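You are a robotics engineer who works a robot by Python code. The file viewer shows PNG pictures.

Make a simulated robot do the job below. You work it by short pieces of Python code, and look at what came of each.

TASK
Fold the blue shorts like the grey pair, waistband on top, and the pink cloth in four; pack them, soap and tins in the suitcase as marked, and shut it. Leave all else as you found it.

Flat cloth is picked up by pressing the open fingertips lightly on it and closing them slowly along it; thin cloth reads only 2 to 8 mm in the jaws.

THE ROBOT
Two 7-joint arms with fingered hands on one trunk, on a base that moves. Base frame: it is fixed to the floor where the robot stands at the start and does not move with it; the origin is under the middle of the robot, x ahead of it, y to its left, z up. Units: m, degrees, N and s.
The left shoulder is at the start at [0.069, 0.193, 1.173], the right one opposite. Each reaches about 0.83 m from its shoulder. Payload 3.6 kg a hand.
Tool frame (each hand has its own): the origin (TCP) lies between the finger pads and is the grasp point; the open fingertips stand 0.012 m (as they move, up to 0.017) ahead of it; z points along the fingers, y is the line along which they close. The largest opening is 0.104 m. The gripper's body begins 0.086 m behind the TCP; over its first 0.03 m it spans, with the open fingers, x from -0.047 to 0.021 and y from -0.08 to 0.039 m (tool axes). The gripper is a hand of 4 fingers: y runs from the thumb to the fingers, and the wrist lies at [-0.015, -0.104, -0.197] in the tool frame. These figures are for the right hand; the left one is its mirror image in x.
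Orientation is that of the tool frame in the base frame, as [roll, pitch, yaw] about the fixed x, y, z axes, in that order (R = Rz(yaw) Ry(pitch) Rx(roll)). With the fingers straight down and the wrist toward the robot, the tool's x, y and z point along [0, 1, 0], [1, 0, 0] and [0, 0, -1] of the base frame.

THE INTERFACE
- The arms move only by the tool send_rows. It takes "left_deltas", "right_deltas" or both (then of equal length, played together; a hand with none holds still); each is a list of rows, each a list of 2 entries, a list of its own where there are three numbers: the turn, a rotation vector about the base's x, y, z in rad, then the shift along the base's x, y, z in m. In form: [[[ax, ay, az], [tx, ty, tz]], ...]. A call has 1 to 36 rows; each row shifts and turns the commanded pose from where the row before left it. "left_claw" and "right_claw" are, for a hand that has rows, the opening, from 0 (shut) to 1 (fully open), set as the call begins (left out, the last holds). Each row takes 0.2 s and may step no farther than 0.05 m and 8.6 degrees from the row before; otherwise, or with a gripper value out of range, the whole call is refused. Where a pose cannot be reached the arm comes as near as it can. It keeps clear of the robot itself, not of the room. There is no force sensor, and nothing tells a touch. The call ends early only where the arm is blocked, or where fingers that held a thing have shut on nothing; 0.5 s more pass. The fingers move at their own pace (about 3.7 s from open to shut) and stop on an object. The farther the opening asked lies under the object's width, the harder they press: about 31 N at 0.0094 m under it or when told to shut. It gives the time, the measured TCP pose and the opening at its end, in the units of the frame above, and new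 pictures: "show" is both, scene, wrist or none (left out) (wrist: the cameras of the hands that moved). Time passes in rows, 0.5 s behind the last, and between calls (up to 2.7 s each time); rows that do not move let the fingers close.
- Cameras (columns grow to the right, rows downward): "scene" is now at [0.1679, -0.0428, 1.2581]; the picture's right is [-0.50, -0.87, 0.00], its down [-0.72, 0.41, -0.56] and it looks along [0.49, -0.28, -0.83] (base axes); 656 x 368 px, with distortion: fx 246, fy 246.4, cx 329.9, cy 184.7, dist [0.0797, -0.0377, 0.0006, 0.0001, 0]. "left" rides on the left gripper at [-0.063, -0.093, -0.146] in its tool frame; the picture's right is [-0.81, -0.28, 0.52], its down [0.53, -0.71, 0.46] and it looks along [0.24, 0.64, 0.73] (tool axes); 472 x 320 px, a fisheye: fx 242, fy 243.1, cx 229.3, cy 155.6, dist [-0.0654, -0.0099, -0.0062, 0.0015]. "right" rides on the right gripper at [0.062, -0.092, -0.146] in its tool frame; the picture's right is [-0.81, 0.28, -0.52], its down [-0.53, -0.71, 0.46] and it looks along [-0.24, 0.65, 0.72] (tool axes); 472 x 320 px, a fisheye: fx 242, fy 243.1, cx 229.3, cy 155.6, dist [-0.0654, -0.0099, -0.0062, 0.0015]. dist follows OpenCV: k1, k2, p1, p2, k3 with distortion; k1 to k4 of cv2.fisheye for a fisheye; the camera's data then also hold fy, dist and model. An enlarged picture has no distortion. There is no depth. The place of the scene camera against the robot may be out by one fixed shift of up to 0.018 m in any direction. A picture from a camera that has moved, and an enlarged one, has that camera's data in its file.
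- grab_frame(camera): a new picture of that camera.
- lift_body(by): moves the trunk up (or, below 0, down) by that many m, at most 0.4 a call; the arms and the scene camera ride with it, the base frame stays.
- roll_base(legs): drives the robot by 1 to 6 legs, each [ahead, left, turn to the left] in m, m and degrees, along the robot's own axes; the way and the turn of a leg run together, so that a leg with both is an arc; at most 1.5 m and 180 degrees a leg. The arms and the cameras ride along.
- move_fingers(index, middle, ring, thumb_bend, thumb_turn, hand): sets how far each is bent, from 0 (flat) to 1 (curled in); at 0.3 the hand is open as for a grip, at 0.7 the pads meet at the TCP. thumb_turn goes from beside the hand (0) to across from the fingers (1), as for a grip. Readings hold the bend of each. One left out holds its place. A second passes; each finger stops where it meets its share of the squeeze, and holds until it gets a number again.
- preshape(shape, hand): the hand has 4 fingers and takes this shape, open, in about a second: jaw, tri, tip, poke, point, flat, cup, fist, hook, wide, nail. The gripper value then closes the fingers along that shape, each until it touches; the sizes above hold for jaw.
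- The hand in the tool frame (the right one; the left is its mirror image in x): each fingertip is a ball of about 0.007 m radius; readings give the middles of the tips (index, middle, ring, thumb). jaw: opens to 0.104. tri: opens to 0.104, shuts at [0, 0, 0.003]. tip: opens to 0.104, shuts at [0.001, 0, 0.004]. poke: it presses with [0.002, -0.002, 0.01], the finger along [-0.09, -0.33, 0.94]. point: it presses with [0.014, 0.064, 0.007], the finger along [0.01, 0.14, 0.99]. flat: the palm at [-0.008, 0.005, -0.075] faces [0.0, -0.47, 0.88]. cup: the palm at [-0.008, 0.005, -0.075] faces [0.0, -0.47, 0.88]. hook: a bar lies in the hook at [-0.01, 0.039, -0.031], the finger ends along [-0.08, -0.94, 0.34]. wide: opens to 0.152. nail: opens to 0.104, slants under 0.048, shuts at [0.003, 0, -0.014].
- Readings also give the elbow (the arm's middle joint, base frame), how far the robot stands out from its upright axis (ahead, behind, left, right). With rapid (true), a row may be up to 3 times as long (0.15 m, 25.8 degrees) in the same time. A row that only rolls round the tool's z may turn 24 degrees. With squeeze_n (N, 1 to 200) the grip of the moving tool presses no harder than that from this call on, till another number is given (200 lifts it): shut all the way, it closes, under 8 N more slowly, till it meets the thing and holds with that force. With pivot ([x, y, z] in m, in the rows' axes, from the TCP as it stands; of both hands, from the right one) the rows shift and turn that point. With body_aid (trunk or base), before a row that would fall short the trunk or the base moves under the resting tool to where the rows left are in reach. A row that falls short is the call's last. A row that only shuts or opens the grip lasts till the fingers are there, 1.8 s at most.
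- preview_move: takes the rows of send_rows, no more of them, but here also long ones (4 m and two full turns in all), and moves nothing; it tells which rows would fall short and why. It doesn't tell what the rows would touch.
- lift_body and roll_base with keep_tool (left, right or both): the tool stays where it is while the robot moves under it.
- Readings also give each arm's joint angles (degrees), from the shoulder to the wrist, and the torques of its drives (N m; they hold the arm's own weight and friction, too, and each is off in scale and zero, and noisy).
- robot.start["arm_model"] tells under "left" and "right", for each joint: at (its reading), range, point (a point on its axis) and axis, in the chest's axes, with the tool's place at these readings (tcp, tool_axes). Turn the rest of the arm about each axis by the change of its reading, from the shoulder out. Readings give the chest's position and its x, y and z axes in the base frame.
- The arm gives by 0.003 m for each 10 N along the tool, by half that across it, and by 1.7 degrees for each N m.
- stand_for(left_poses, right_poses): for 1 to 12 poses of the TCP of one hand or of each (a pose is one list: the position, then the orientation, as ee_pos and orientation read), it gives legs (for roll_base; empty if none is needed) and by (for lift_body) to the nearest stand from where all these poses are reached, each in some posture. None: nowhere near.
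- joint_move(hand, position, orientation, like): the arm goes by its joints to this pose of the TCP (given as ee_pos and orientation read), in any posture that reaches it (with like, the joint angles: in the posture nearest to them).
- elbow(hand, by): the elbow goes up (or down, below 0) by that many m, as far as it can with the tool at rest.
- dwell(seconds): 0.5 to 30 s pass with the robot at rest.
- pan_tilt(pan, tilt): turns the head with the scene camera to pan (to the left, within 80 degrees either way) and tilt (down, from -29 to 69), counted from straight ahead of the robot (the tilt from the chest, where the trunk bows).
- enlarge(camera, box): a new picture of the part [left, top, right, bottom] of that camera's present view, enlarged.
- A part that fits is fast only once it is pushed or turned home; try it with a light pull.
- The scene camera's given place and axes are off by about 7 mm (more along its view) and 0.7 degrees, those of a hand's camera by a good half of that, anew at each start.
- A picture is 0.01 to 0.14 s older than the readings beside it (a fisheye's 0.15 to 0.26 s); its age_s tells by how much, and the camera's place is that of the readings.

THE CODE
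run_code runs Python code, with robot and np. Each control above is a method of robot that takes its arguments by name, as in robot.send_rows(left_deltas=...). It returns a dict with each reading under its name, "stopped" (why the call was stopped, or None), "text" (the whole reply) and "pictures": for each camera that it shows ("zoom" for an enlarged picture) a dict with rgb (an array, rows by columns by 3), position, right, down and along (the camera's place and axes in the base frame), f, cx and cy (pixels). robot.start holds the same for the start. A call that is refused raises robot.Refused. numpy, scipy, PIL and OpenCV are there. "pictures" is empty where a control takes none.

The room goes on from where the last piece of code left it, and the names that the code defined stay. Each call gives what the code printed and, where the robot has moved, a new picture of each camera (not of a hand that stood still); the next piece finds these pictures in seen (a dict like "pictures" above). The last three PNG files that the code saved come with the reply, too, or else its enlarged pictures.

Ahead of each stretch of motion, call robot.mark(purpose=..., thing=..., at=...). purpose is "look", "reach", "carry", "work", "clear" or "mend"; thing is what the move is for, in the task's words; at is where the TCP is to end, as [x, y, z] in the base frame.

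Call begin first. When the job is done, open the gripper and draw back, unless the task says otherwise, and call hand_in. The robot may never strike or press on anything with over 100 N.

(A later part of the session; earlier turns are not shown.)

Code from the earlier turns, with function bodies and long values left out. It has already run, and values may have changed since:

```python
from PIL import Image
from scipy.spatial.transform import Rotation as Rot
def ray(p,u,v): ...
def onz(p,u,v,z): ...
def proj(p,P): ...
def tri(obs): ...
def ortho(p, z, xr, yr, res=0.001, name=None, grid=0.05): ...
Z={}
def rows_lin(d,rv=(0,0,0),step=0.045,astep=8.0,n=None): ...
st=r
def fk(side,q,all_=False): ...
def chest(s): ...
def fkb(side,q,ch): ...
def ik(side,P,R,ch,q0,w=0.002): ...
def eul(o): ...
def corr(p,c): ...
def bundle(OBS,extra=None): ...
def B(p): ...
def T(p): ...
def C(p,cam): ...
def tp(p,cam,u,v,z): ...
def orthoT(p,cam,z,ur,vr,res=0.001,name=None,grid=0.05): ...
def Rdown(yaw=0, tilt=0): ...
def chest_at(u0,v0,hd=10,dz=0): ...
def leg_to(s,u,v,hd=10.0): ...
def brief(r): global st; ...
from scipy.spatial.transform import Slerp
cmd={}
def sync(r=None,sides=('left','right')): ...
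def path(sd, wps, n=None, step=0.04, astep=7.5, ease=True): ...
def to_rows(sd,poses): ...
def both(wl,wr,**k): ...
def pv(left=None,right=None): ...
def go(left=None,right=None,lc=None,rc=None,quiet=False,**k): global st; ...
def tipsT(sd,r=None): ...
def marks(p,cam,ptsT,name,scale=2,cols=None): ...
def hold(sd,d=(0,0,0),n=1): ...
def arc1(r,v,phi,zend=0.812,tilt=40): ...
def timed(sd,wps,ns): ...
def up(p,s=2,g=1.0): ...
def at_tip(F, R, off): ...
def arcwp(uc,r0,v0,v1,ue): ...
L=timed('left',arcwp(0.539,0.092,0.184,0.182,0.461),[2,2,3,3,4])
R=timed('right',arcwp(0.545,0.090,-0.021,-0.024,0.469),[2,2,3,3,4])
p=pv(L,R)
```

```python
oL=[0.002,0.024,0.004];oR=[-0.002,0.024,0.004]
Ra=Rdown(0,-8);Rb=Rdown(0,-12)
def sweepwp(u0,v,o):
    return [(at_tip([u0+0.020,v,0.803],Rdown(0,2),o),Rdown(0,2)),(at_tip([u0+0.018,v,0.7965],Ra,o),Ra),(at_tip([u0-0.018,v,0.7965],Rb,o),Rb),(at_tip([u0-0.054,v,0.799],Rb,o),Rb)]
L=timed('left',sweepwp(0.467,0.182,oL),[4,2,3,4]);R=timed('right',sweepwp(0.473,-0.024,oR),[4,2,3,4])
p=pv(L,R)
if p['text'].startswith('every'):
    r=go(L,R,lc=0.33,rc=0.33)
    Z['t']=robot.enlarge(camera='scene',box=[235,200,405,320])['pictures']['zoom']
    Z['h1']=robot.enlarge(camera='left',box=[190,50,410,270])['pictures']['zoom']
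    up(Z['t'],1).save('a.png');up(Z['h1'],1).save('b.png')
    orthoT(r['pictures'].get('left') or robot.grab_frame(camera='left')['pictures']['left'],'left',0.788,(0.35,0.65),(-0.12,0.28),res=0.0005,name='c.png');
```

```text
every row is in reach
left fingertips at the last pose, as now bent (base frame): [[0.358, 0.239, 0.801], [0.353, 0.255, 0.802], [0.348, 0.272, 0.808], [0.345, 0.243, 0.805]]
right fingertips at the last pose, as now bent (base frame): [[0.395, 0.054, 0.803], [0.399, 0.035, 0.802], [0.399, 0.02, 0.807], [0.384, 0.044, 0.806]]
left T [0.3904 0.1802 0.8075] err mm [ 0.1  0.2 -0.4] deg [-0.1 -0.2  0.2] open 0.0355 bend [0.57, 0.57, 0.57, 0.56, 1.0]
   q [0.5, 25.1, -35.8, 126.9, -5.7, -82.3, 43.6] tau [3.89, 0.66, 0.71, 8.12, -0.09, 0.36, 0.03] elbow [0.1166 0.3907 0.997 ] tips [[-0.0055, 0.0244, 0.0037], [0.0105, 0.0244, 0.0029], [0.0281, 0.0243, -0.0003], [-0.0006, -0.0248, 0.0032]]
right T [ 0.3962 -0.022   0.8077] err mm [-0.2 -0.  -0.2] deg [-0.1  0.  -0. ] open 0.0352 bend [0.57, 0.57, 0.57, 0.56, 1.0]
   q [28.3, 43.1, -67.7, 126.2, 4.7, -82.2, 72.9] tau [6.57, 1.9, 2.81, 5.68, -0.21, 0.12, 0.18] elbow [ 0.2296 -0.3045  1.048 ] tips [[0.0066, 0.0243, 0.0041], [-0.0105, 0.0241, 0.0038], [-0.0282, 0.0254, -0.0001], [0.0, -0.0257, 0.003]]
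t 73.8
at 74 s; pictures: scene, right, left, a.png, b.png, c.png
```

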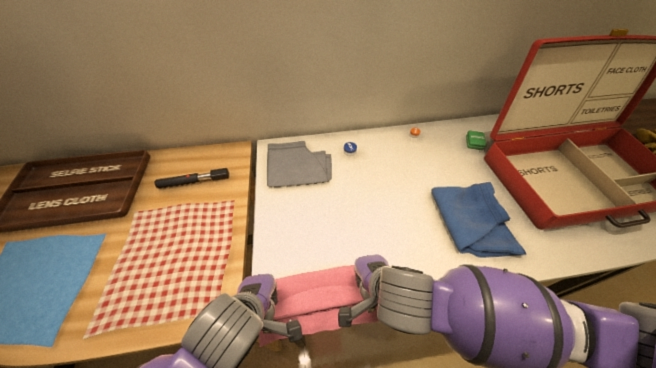

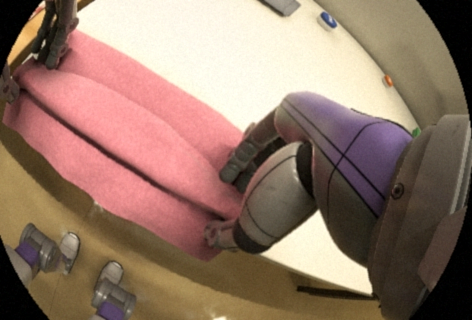

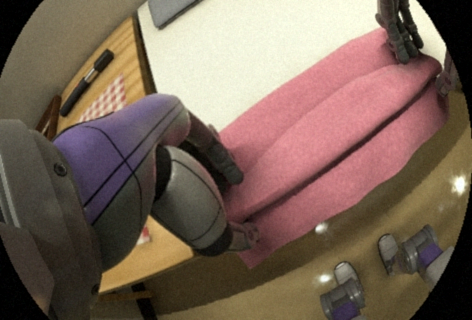

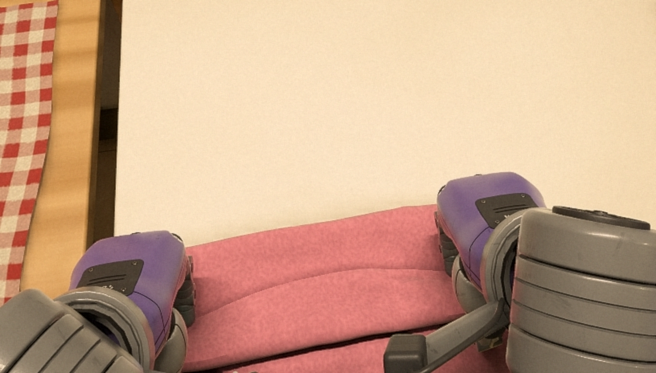

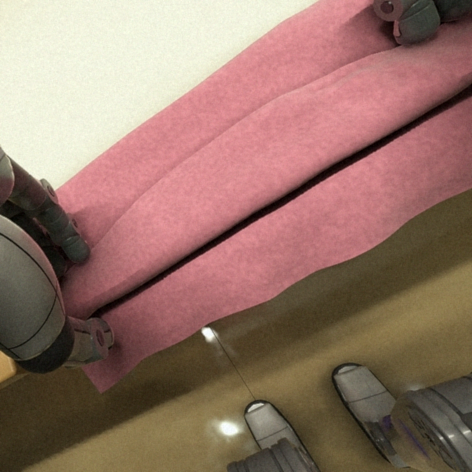

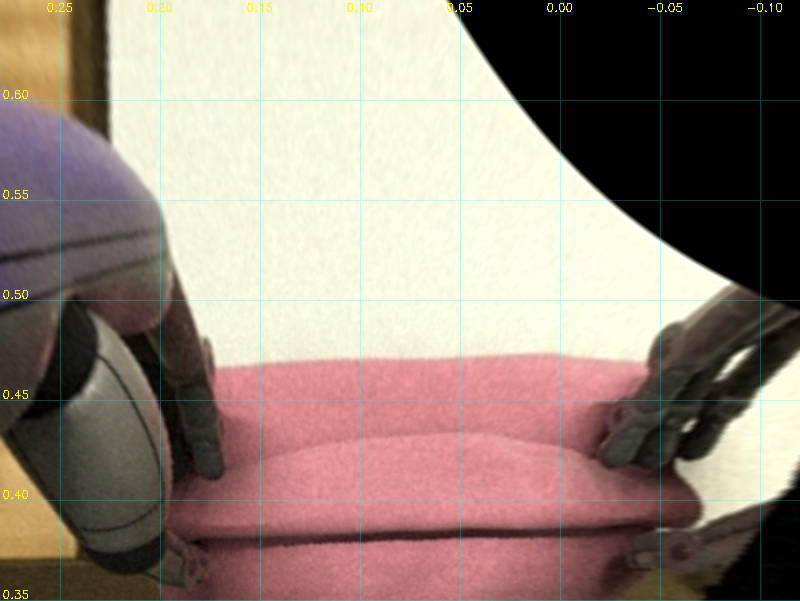

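```python
Z['h1']=robot.enlarge(camera='left',box=[180,130,310,280])['pictures']['zoom']
Z['h2']=robot.enlarge(camera='right',box=[170,120,300,270])['pictures']['zoom']
Z['h3']=robot.enlarge(camera='right',box=[15,15,110,130])['pictures']['zoom']
Z['h4']=robot.enlarge(camera='left',box=[365,10,455,120])['pictures']['zoom']
Image.fromarray(np.vstack([np.hstack([Z['h1']['rgb'],Z['h2']['rgb']]),np.hstack([Z['h3']['rgb'],Z['h4']['rgb']])])).resize((1416,1416),Image.BICUBIC).save('a.png')
print(tipsT('left'),tipsT('right'))
```

```text
[[0.4136 0.1748 0.7989]
 [0.4137 0.1908 0.7997]
 [0.4142 0.2084 0.8028]
 [0.3655 0.1796 0.8094]] [[ 0.4191 -0.0154  0.7986]
 [ 0.419  -0.0325  0.799 ]
 [ 0.4211 -0.0502  0.8026]
 [ 0.3704 -0.022   0.8101]]
at 74 s; pictures: a.png
```

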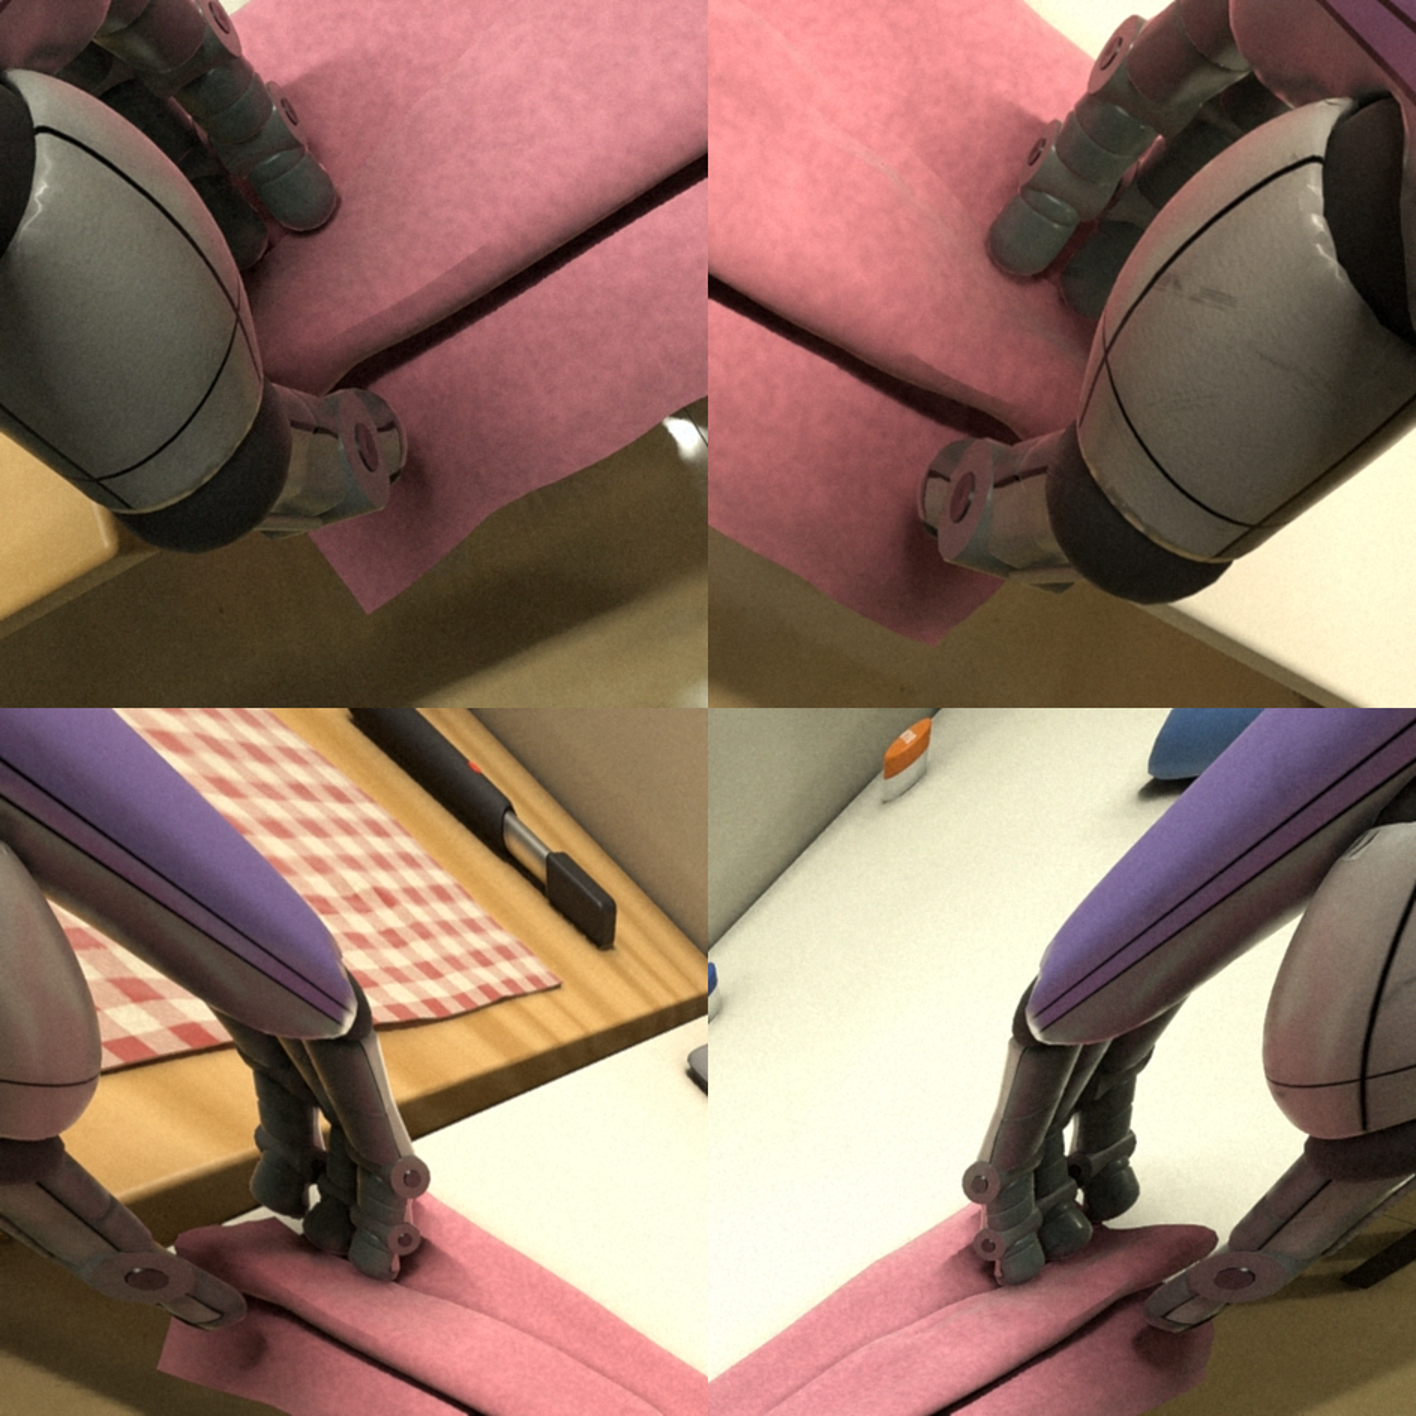

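```python
robot.mark(purpose='mend',thing='pink cloth: slide it back onto the table',at=list(B([0.49,-0.05,0.805])))
pl=T(cmd['left'][0]);pr=T(cmd['right'][0])
L=timed('left',[(pl+[0.004,0,-0.003],None),(pl+[0.06,-0.015,-0.003],None),(pl+[0.10,-0.03,-0.003],None)],[1,4,4])
R=timed('right',[(pr+[0.004,0,-0.003],None),(pr+[0.06,-0.015,-0.003],None),(pr+[0.10,-0.03,-0.003],None)],[1,4,4])
r=go(L,R,show='both')
Z['t']=robot.enlarge(camera='scene',box=[235,200,405,320])['pictures']['zoom']
orthoT(Z['t'],'scene',0.792,(0.35,0.65),(-0.15,0.25),res=0.0005,name='a.png');
orthoT(r['pictures']['left'],'left',0.792,(0.35,0.65),(-0.15,0.25),res=0.0005,name='b.png');
orthoT(r['pictures']['right'],'right',0.792,(0.35,0.65),(-0.15,0.25),res=0.0005,name='c.png');
print(tipsT('left'),tipsT('right'))
```

```text
left T [0.4909 0.1503 0.8045] err mm [ 0.5  0.3 -0.4] deg [-0.1 -0.   0.1] open 0.0352 bend [0.57, 0.57, 0.57, 0.56, 1.0]
   q [17.7, 16.1, -35.9, 109.8, -0.3, -83.5, 39.3] tau [8.94, -0.81, 1.2, 8.0, -0.14, 0.53, 0.06] elbow [0.2048 0.3437 0.982 ] tips [[-0.0055, 0.0244, 0.0037], [0.0105, 0.0244, 0.0029], [0.0281, 0.0243, -0.0003], [-0.0006, -0.0248, 0.0032]]
right T [ 0.4961 -0.0519  0.8054] err mm [-0.2  0.1  0.5] deg [-0.1  0.  -0. ] open 0.0344 bend [0.57, 0.57, 0.57, 0.56, 1.0]
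   q [38.3, 42.2, -62.4, 111.8, 18.3, -73.5, 63.2] tau [9.46, 2.88, 4.34, 4.91, -0.33, 0.26, 0.22] elbow [ 0.2727 -0.3019  1.064 ] tips [[0.0066, 0.0243, 0.0041], [-0.0105, 0.0241, 0.0038], [-0.0282, 0.0254, -0.0001], [0.0, -0.0257, 0.003]]
t 76.4
[[0.514  0.1449 0.7958]
 [0.5141 0.1609 0.7966]
 [0.5146 0.1785 0.7997]
 [0.4659 0.1497 0.8065]] [[ 0.519  -0.0454  0.7963]
 [ 0.5189 -0.0625  0.7967]
 [ 0.521  -0.0801  0.8003]
 [ 0.4704 -0.0519  0.8078]]
at 76 s; pictures: scene, right, left, a.png, b.png, c.png
```

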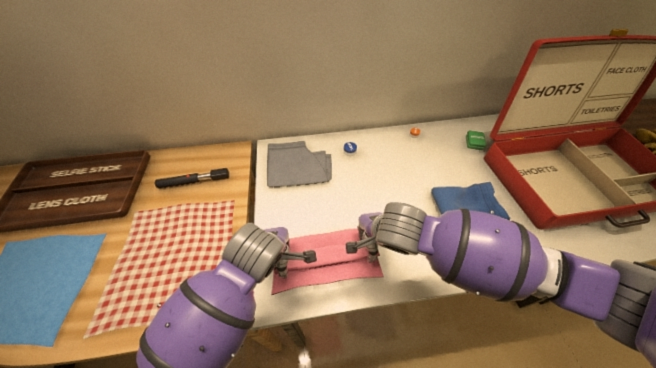

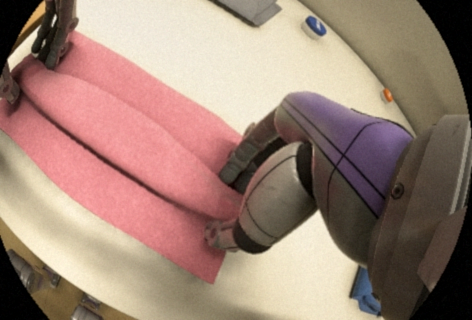

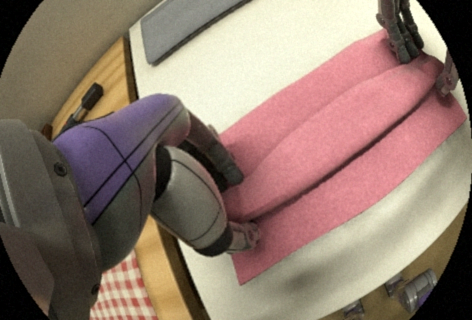

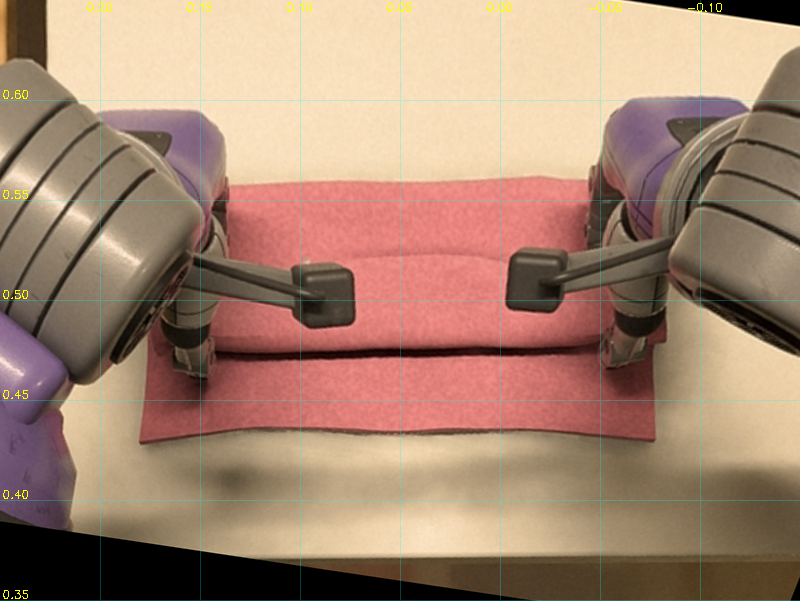

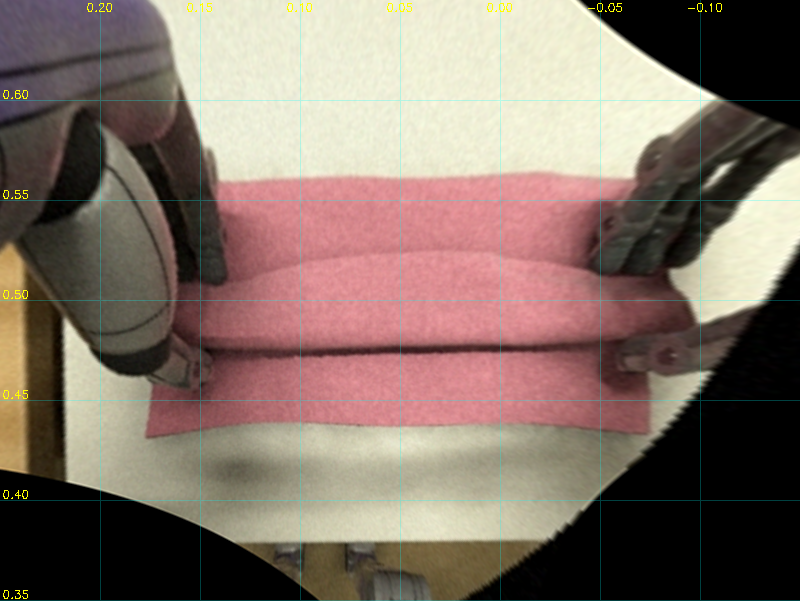

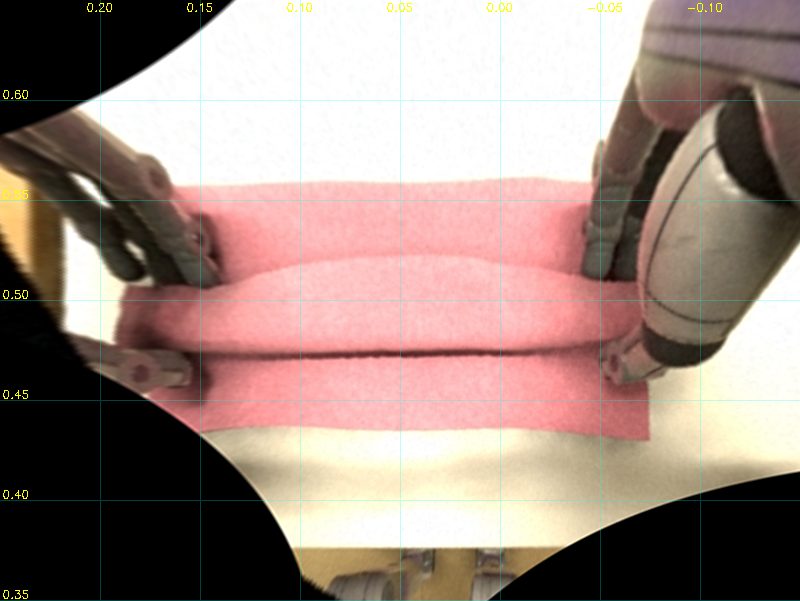

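```python
robot.mark(purpose='mend',thing='pink cloth: spread the turned-back strip',at=list(B([0.485,-0.04,0.798])))
Rs_=Rdown(0,-3)
L=timed('left',[([0.499,0.147,0.819],Rdown(0,-9)),([0.519,0.140,0.816],Rs_),([0.520,0.140,0.7975],Rs_)],[2,2,3])
R=timed('right',[([0.505,-0.048,0.819],Rdown(0,-9)),([0.525,-0.040,0.816],Rs_),([0.526,-0.040,0.7975],Rs_)],[2,2,3])
p=pv(L,R)
r=go(L,R,lc=0.15,rc=0.15)
print(tipsT('left'),tipsT('right'))
def quad(name='a.png'):
    Z['h1']=robot.enlarge(camera='left',box=[180,130,310,280])['pictures']['zoom']
    Z['h2']=robot.enlarge(camera='right',box=[170,130,300,280])['pictures']['zoom']
    Z['h3']=robot.enlarge(camera='right',box=[25,25,140,150])['pictures']['zoom']
    Z['h4']=robot.enlarge(camera='left',box=[335,25,450,150])['pictures']['zoom']
    Image.fromarray(np.vstack([np.hstack([Z['h1']['rgb'],Z['h2']['rgb']]),np.hstack([Z['h3']['rgb'],Z['h4']['rgb']])])).resize((1180,1180),Image.BICUBIC).save(name)
quad()
```

```text
every row is in reach
left fingertips at the last pose, as now bent (base frame): [[0.512, 0.227, 0.792], [0.51, 0.244, 0.793], [0.507, 0.26, 0.796], [0.463, 0.224, 0.795]]
right fingertips at the last pose, as now bent (base frame): [[0.547, 0.062, 0.792], [0.55, 0.046, 0.792], [0.554, 0.029, 0.796], [0.5, 0.048, 0.796]]
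left T [0.5202 0.14   0.7987] err mm [ 0.2 -0.   1.2] deg [-0.1  0.1  0.2] open 0.0152 bend [0.64, 0.64, 0.64, 0.64, 1.0]
   q [17.5, 15.0, -37.6, 106.2, -7.9, -73.9, 42.2] tau [6.72, -0.87, 0.73, 7.24, 0.02, 0.31, 0.06] elbow [0.2037 0.3378 0.981 ] tips [[-0.0063, 0.0138, 0.0047], [0.0105, 0.016, 0.0038], [0.0283, 0.0153, 0.0002], [-0.0005, -0.0158, 0.0023]]
right T [ 0.526  -0.0395  0.7989] err mm [0.  0.5 1.4] deg [ 0.  -0.2  0. ] open 0.0148 bend [0.64, 0.64, 0.64, 0.65, 1.0]
   q [37.3, 39.5, -63.8, 108.5, 6.8, -68.2, 67.2] tau [7.93, 2.08, 3.22, 4.12, -0.13, 0.31, 0.17] elbow [ 0.2718 -0.2896  1.054 ] tips [[0.0061, 0.0147, 0.0046], [-0.011, 0.015, 0.0041], [-0.0281, 0.0147, 0.0003], [-0.0003, -0.0162, 0.0031]]
t 78.2
[[0.5338 0.1337 0.7933]
 [0.5359 0.1505 0.794 ]
 [0.5354 0.1683 0.7976]
 [0.5043 0.1394 0.7973]] [[ 0.5405 -0.0334  0.7936]
 [ 0.5408 -0.0505  0.7941]
 [ 0.5407 -0.0676  0.7979]
 [ 0.5097 -0.0398  0.7966]]
at 78 s; pictures: scene, right, left, a.png
```

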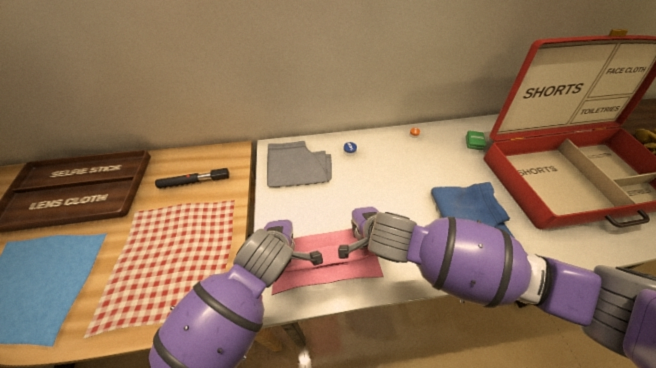

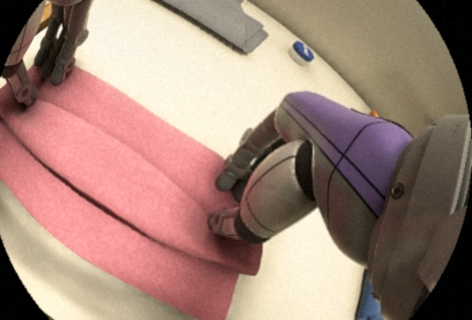

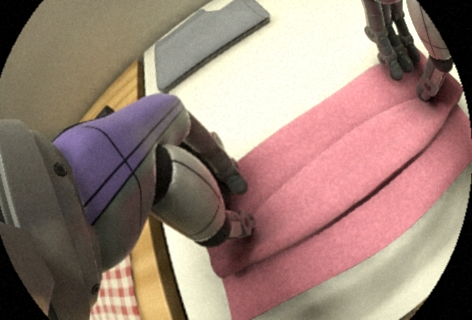

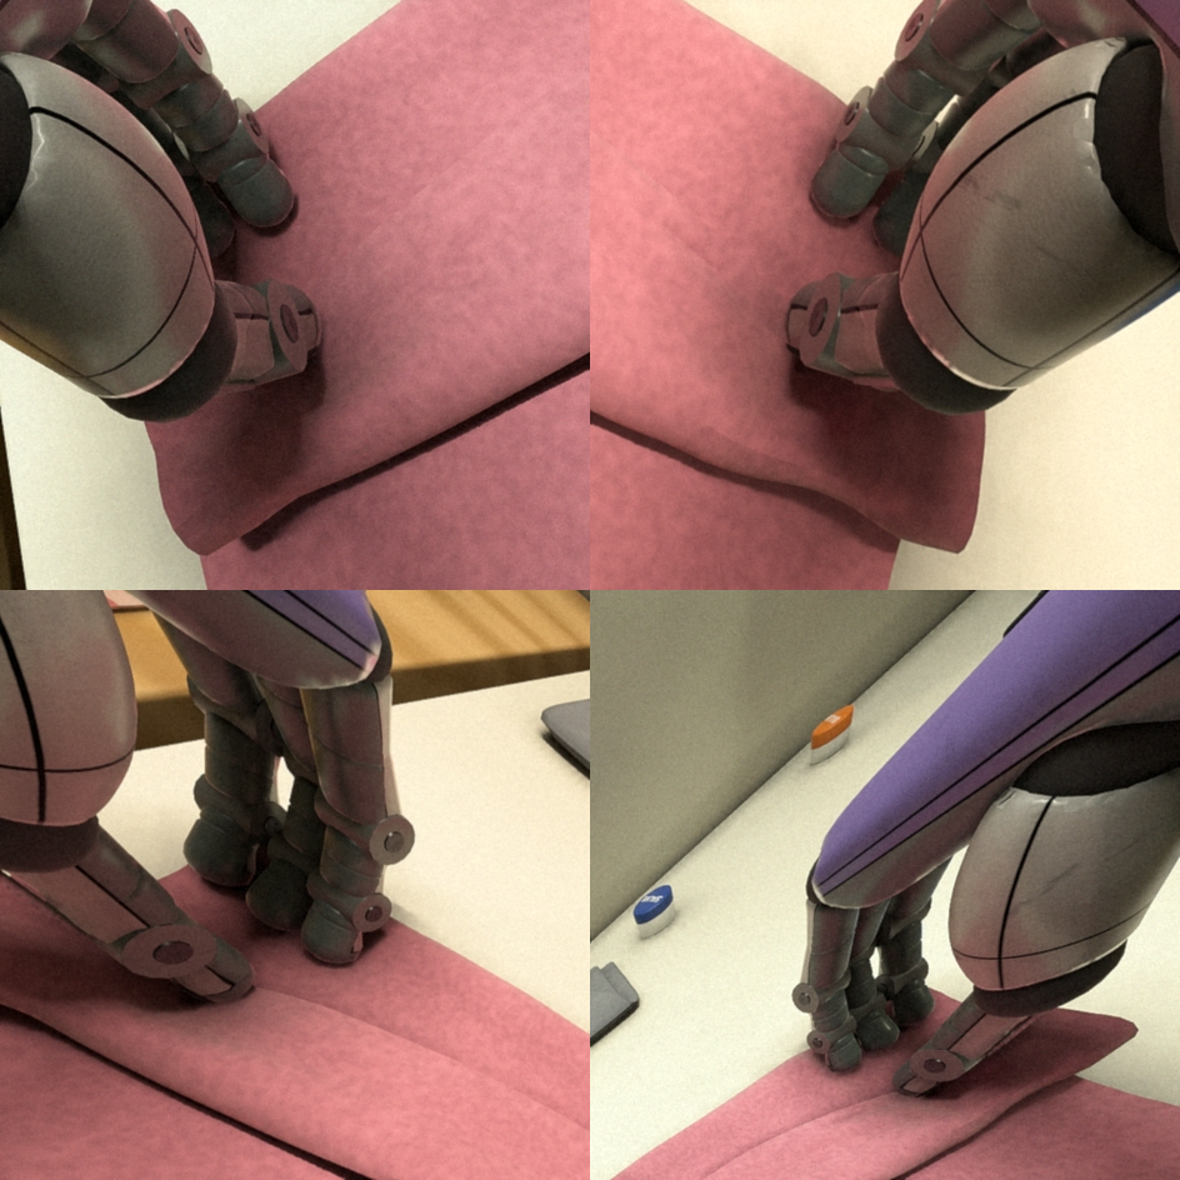

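```python
def spread(sd,du,n,tilt,dz=0):
    p=T(cmd[sd][0]);R0=cmd[sd][1];R1=Rdown(0,tilt)
    sl=Slerp([0,1],Rot.from_matrix([R0,R1]))
    return [(B(p+np.array([du,0,dz])*(i+1)/n),sl((i+1)/n).as_matrix()) for i in range(n)]
r=go(spread('left',-0.0205,7,-2.2),spread('right',-0.0205,7,-2.2),lc=0.54,rc=0.54,show='both')
print(tipsT('left'),tipsT('right'))
quad()
```

```text
left T [0.5004 0.1402 0.798 ] err mm [0.9 0.2 0.5] deg [-0.2  0.1  0.2] open 0.0241 bend [0.63, 0.61, 0.63, 0.62, 1.0]
   q [13.9, 16.1, -38.2, 109.7, -10.4, -73.4, 43.5] tau [4.65, -0.12, 0.8, 7.45, -0.03, 0.05, 0.01] elbow [0.1844 0.3432 0.98  ] tips [[-0.0057, 0.0167, 0.0038], [0.0117, 0.0189, 0.0031], [0.0282, 0.0163, 0.0004], [-0.0002, -0.0132, 0.0005]]
right T [ 0.5058 -0.0394  0.7979] err mm [0.3 0.6 0.4] deg [ 0.  -0.   0.1] open 0.0318 bend [0.61, 0.56, 0.59, 0.61, 1.0]
   q [34.4, 40.9, -64.1, 112.0, 3.5, -69.0, 69.1] tau [8.3, 2.99, 3.32, 5.02, 0.02, 0.07, 0.13] elbow [ 0.2585 -0.2964  1.052 ] tips [[0.0062, 0.0198, 0.0029], [-0.0111, 0.0263, 0.0029], [-0.0275, 0.0218, 0.0009], [0.0005, -0.0153, 0.0014]]
t 80.1
[[0.5169 0.1346 0.7936]
 [0.5191 0.152  0.7941]
 [0.5165 0.1685 0.7968]
 [0.4871 0.14   0.798 ]] [[ 0.5255 -0.0332  0.7942]
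 [ 0.532  -0.0505  0.794 ]
 [ 0.5276 -0.0669  0.7962]
 [ 0.4905 -0.039   0.7971]]
at 80 s; pictures: scene, right, left, a.png
```

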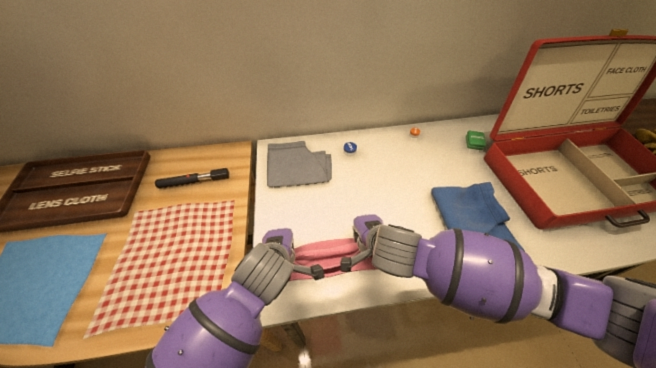

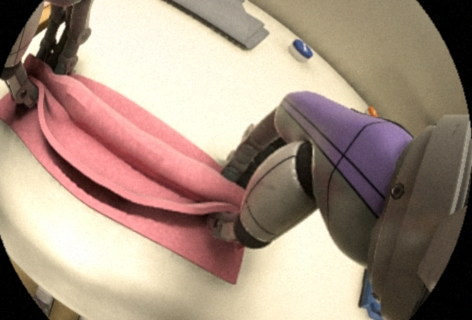

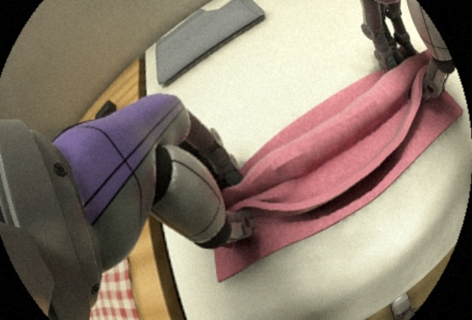

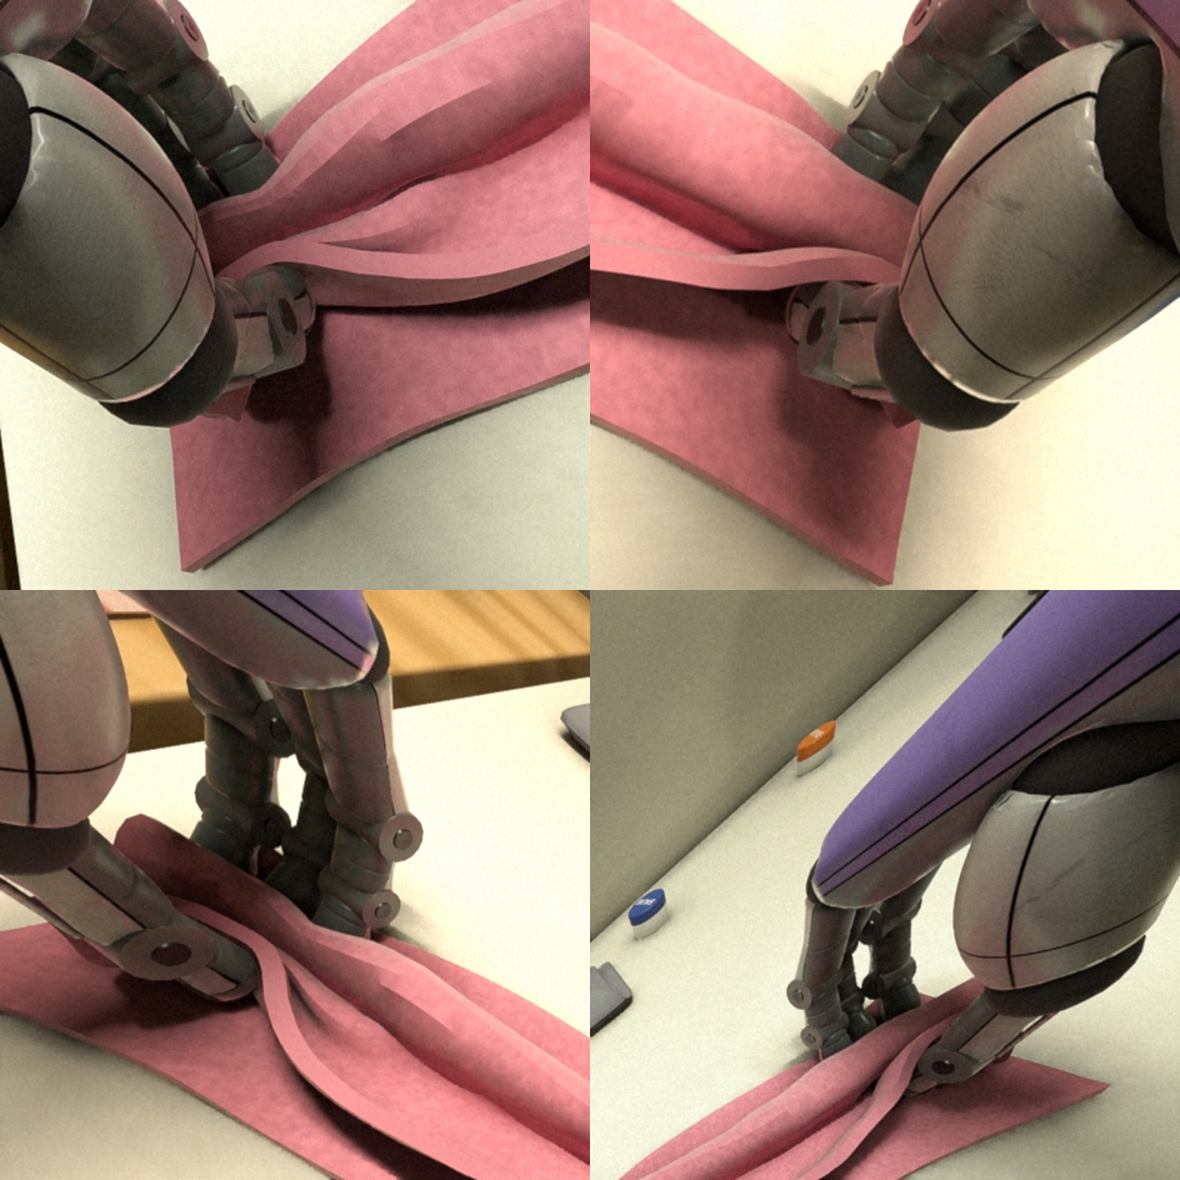

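```python
print(st['text'])
fl=robot.grab_frame(camera='left')['pictures']['left'];fr=robot.grab_frame(camera='right')['pictures']['right']
a=orthoT(fl,'left',0.790,(0.37,0.62),(-0.15,0.25),res=0.0005);b=orthoT(fr,'right',0.790,(0.37,0.62),(-0.15,0.25),res=0.0005)
Image.fromarray(np.vstack([a,b])).save('a.png')
Z['h1']=robot.enlarge(camera='left',box=[200,60,440,300])['pictures']['zoom'];up(Z['h1'],2).save('b.png')
Z['t']=robot.enlarge(camera='scene',box=[270,215,390,300])['pictures']['zoom'];up(Z['t'],1).save('c.png')
```

```text
clock: 80.1
left_ee_pos: [0.4684, 0.225, 0.798]
left_orientation: [-177.7, 0.2, 100.2]
left_opening: 0.0241
left_shape: jaw
left_bend: [0.63, 0.61, 0.63, 0.62, 1.0]
left_fingertips: [[-0.0057, 0.0167, 0.0038], [0.0117, 0.0189, 0.0031], [0.0282, 0.0163, 0.0004], [-0.0002, -0.0132, 0.0005]]
left_joint angles: [13.9, 16.1, -38.2, 109.7, -10.4, -73.4, 43.5]
left_joint torques: [4.65, -0.12, 0.8, 7.45, -0.03, 0.05, 0.01]
left_elbow: [0.122, 0.37, 0.98]
right_ee_pos: [0.505, 0.049, 0.7979]
right_orientation: [-177.8, 0.0, 100.1]
right_opening: 0.0318
right_shape: jaw
right_bend: [0.61, 0.56, 0.59, 0.61, 1.0]
right_fingertips: [[0.0062, 0.0198, 0.0029], [-0.0111, 0.0263, 0.0029], [-0.0275, 0.0218, 0.0009], [0.0005, -0.0153, 0.0014]]
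right_joint angles: [34.4, 40.9, -64.1, 112.0, 3.5, -69.0, 69.1]
right_joint torques: [8.3, 2.99, 3.32, 5.02, 0.02, 0.07, 0.13]
right_elbow: [0.306, -0.247, 1.052]
left joints allow a turn about the tool's z of: [240.0, -30.0]
right joints allow a turn about the tool's z of: [70.0, -60.0]
trunk travel left (down, up): [-0.506, 0.03]
robot x, y, heading: [0.1133, 0.1061, 9.5]
stands out: [0.44, 0.26, 0.33, 0.45]
chest position: [0.1236, 0.1046, 1.2897]
chest axes: [[0.9571, 0.1635, -0.2394], [-0.1684, 0.9857, 0.0], [0.236, 0.0403, 0.9709]]
head pan, tilt: [-8.1, 52.0]
at 80 s; pictures: a.png, b.png, c.png
```

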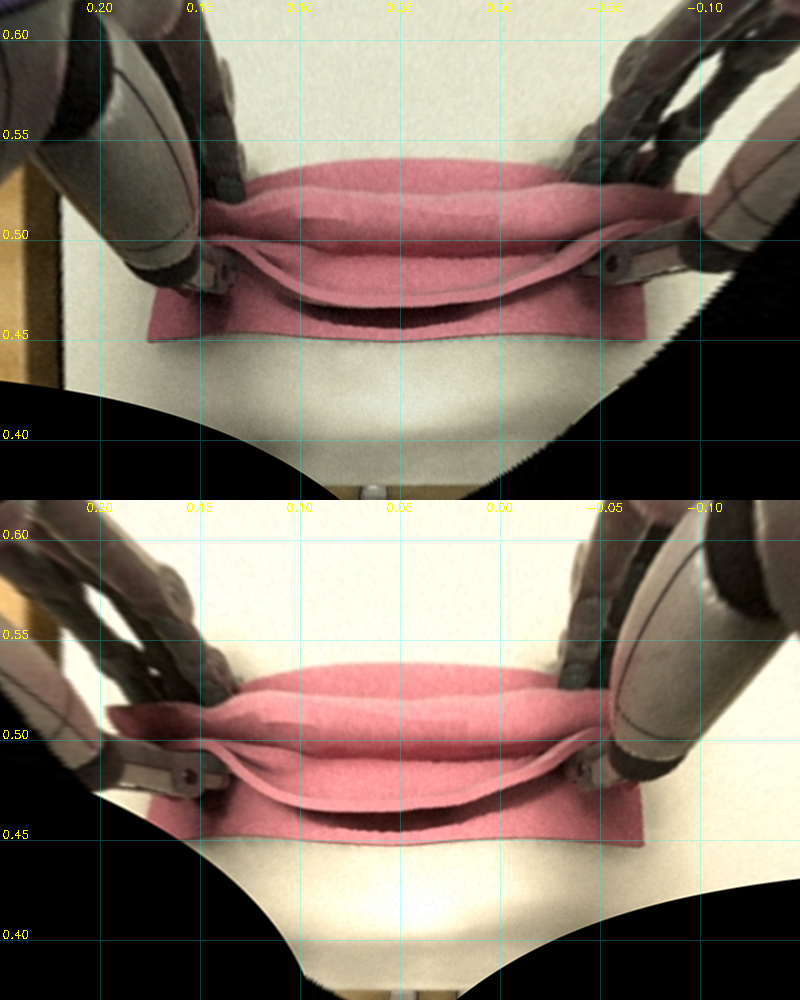

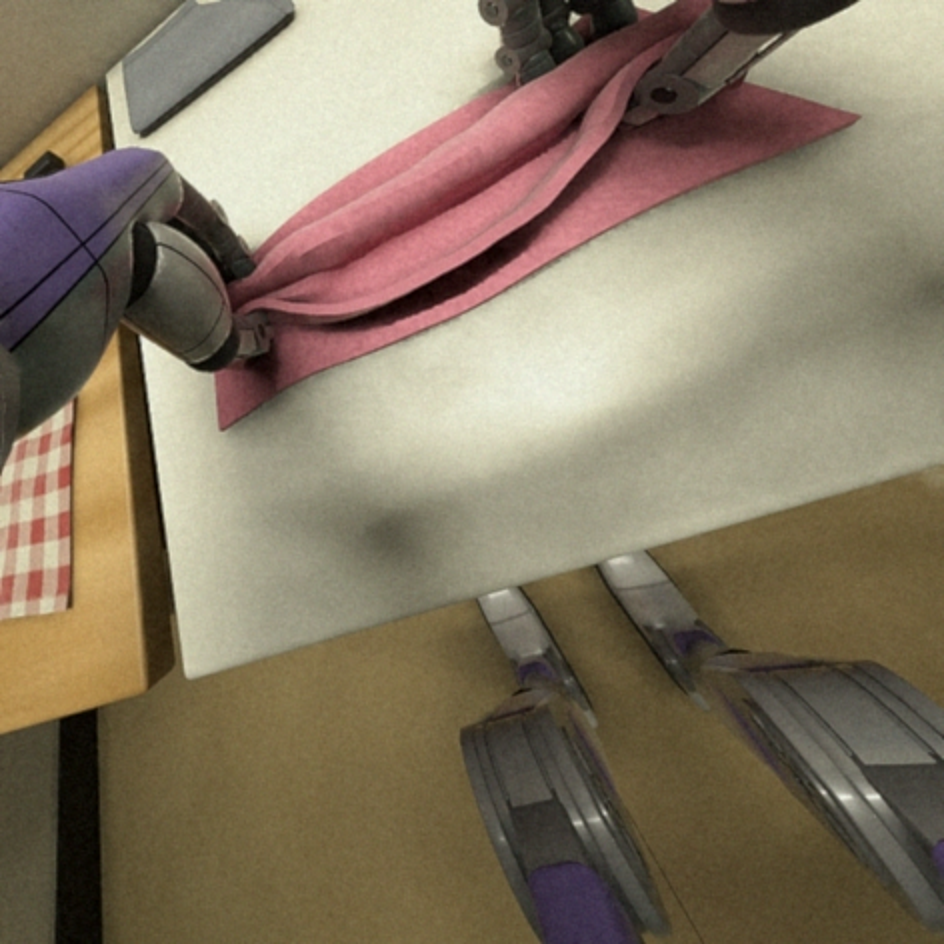

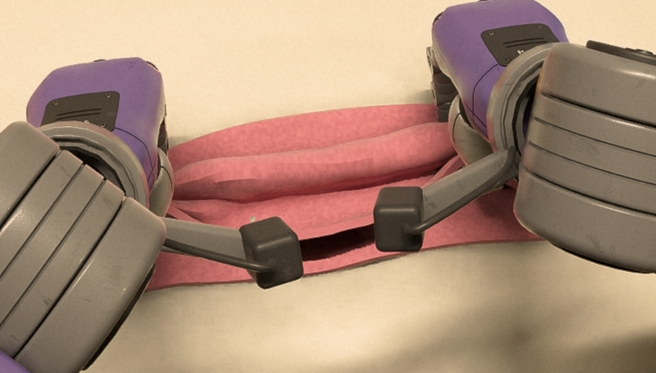

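```python
try:
    r=robot.move_fingers(index=0.45,middle=0.45,ring=0.45,thumb_bend=0.45,hand='both')
    st=r;print(r['left_bend'],r['right_bend'],tipsT('left'),tipsT('right'),r['clock'])
except robot.Refused as e:
    print('refused',e)
def lookpink():
    fl=robot.grab_frame(camera='left')['pictures']['left'];fr=robot.grab_frame(camera='right')['pictures']['right']
    a=orthoT(fl,'left',0.790,(0.37,0.62),(-0.15,0.25),res=0.0005);b=orthoT(fr,'right',0.790,(0.37,0.62),(-0.15,0.25),res=0.0005)
    Image.fromarray(np.vstack([a,b])).save('b.png')
```

```text
refused name a hand and at least one of index, middle, ring, thumb_bend, thumb_turn, and nothing else
at 80 s; pictures: none, as the robot has not moved
```

```python
r=robot.move_fingers(index=0.45,middle=0.45,ring=0.45,thumb_bend=0.45,hand='left')
st=r;print(r['left_bend'],r['right_bend'],r['left_opening'],r['right_opening'],tipsT('left'),tipsT('right'),r['clock'])
lookpink()
```

```text
[0.46, 0.46, 0.45, 0.47, 1.0] [0.61, 0.57, 0.63, 0.61, 1.0] 0.064 0.0278 [[0.5372 0.1339 0.793 ]
 [0.537  0.1515 0.7921]
 [0.5395 0.1671 0.797 ]
 [0.4587 0.1432 0.7965]] [[ 0.5247 -0.0336  0.7939]
 [ 0.5298 -0.051   0.794 ]
 [ 0.5228 -0.0667  0.7961]
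 [ 0.4853 -0.0397  0.795 ]] 81.5
at 82 s; pictures: scene, left, b.png
```

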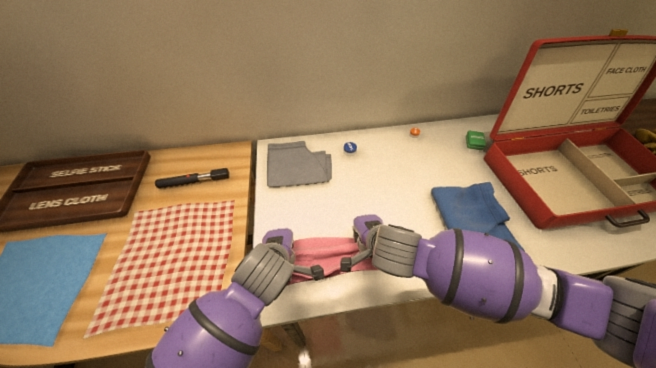

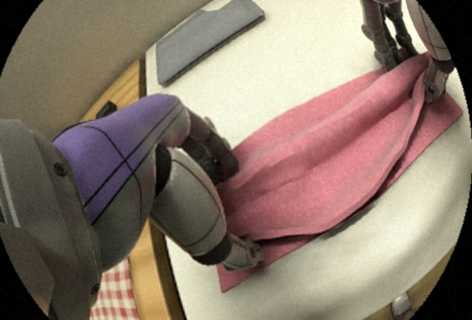

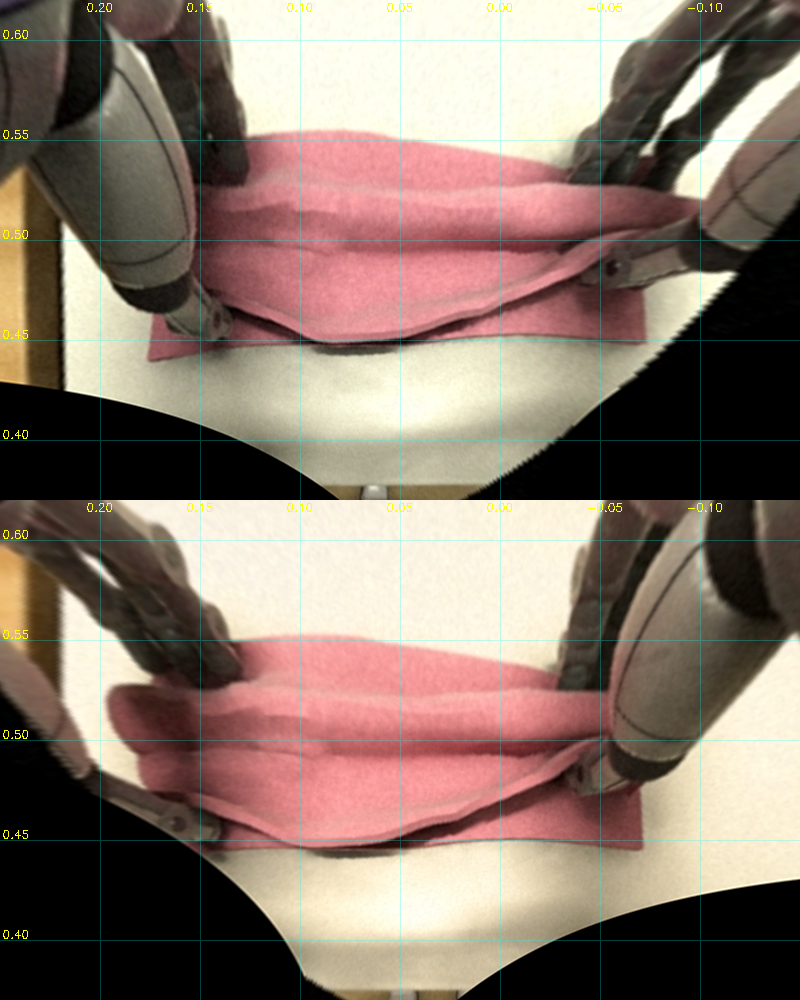

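```python
r=robot.move_fingers(index=0.43,middle=0.43,ring=0.43,thumb_bend=0.45,hand='right')
st=r;print(r['left_bend'],r['right_bend'],r['left_opening'],r['right_opening'],tipsT('left'),tipsT('right'),r['clock'])
lookpink();quad()
```

```text
[0.46, 0.46, 0.45, 0.46, 1.0] [0.44, 0.43, 0.44, 0.45, 1.0] 0.064 0.0659 [[0.5371 0.134  0.793 ]
 [0.5369 0.1516 0.7921]
 [0.5394 0.1673 0.797 ]
 [0.4586 0.1433 0.7965]] [[ 0.5451 -0.0331  0.7936]
 [ 0.547  -0.0494  0.7929]
 [ 0.547  -0.0674  0.7962]
 [ 0.4645 -0.0422  0.7972]] 82.4
at 82 s; pictures: scene, right, b.png, a.png
```

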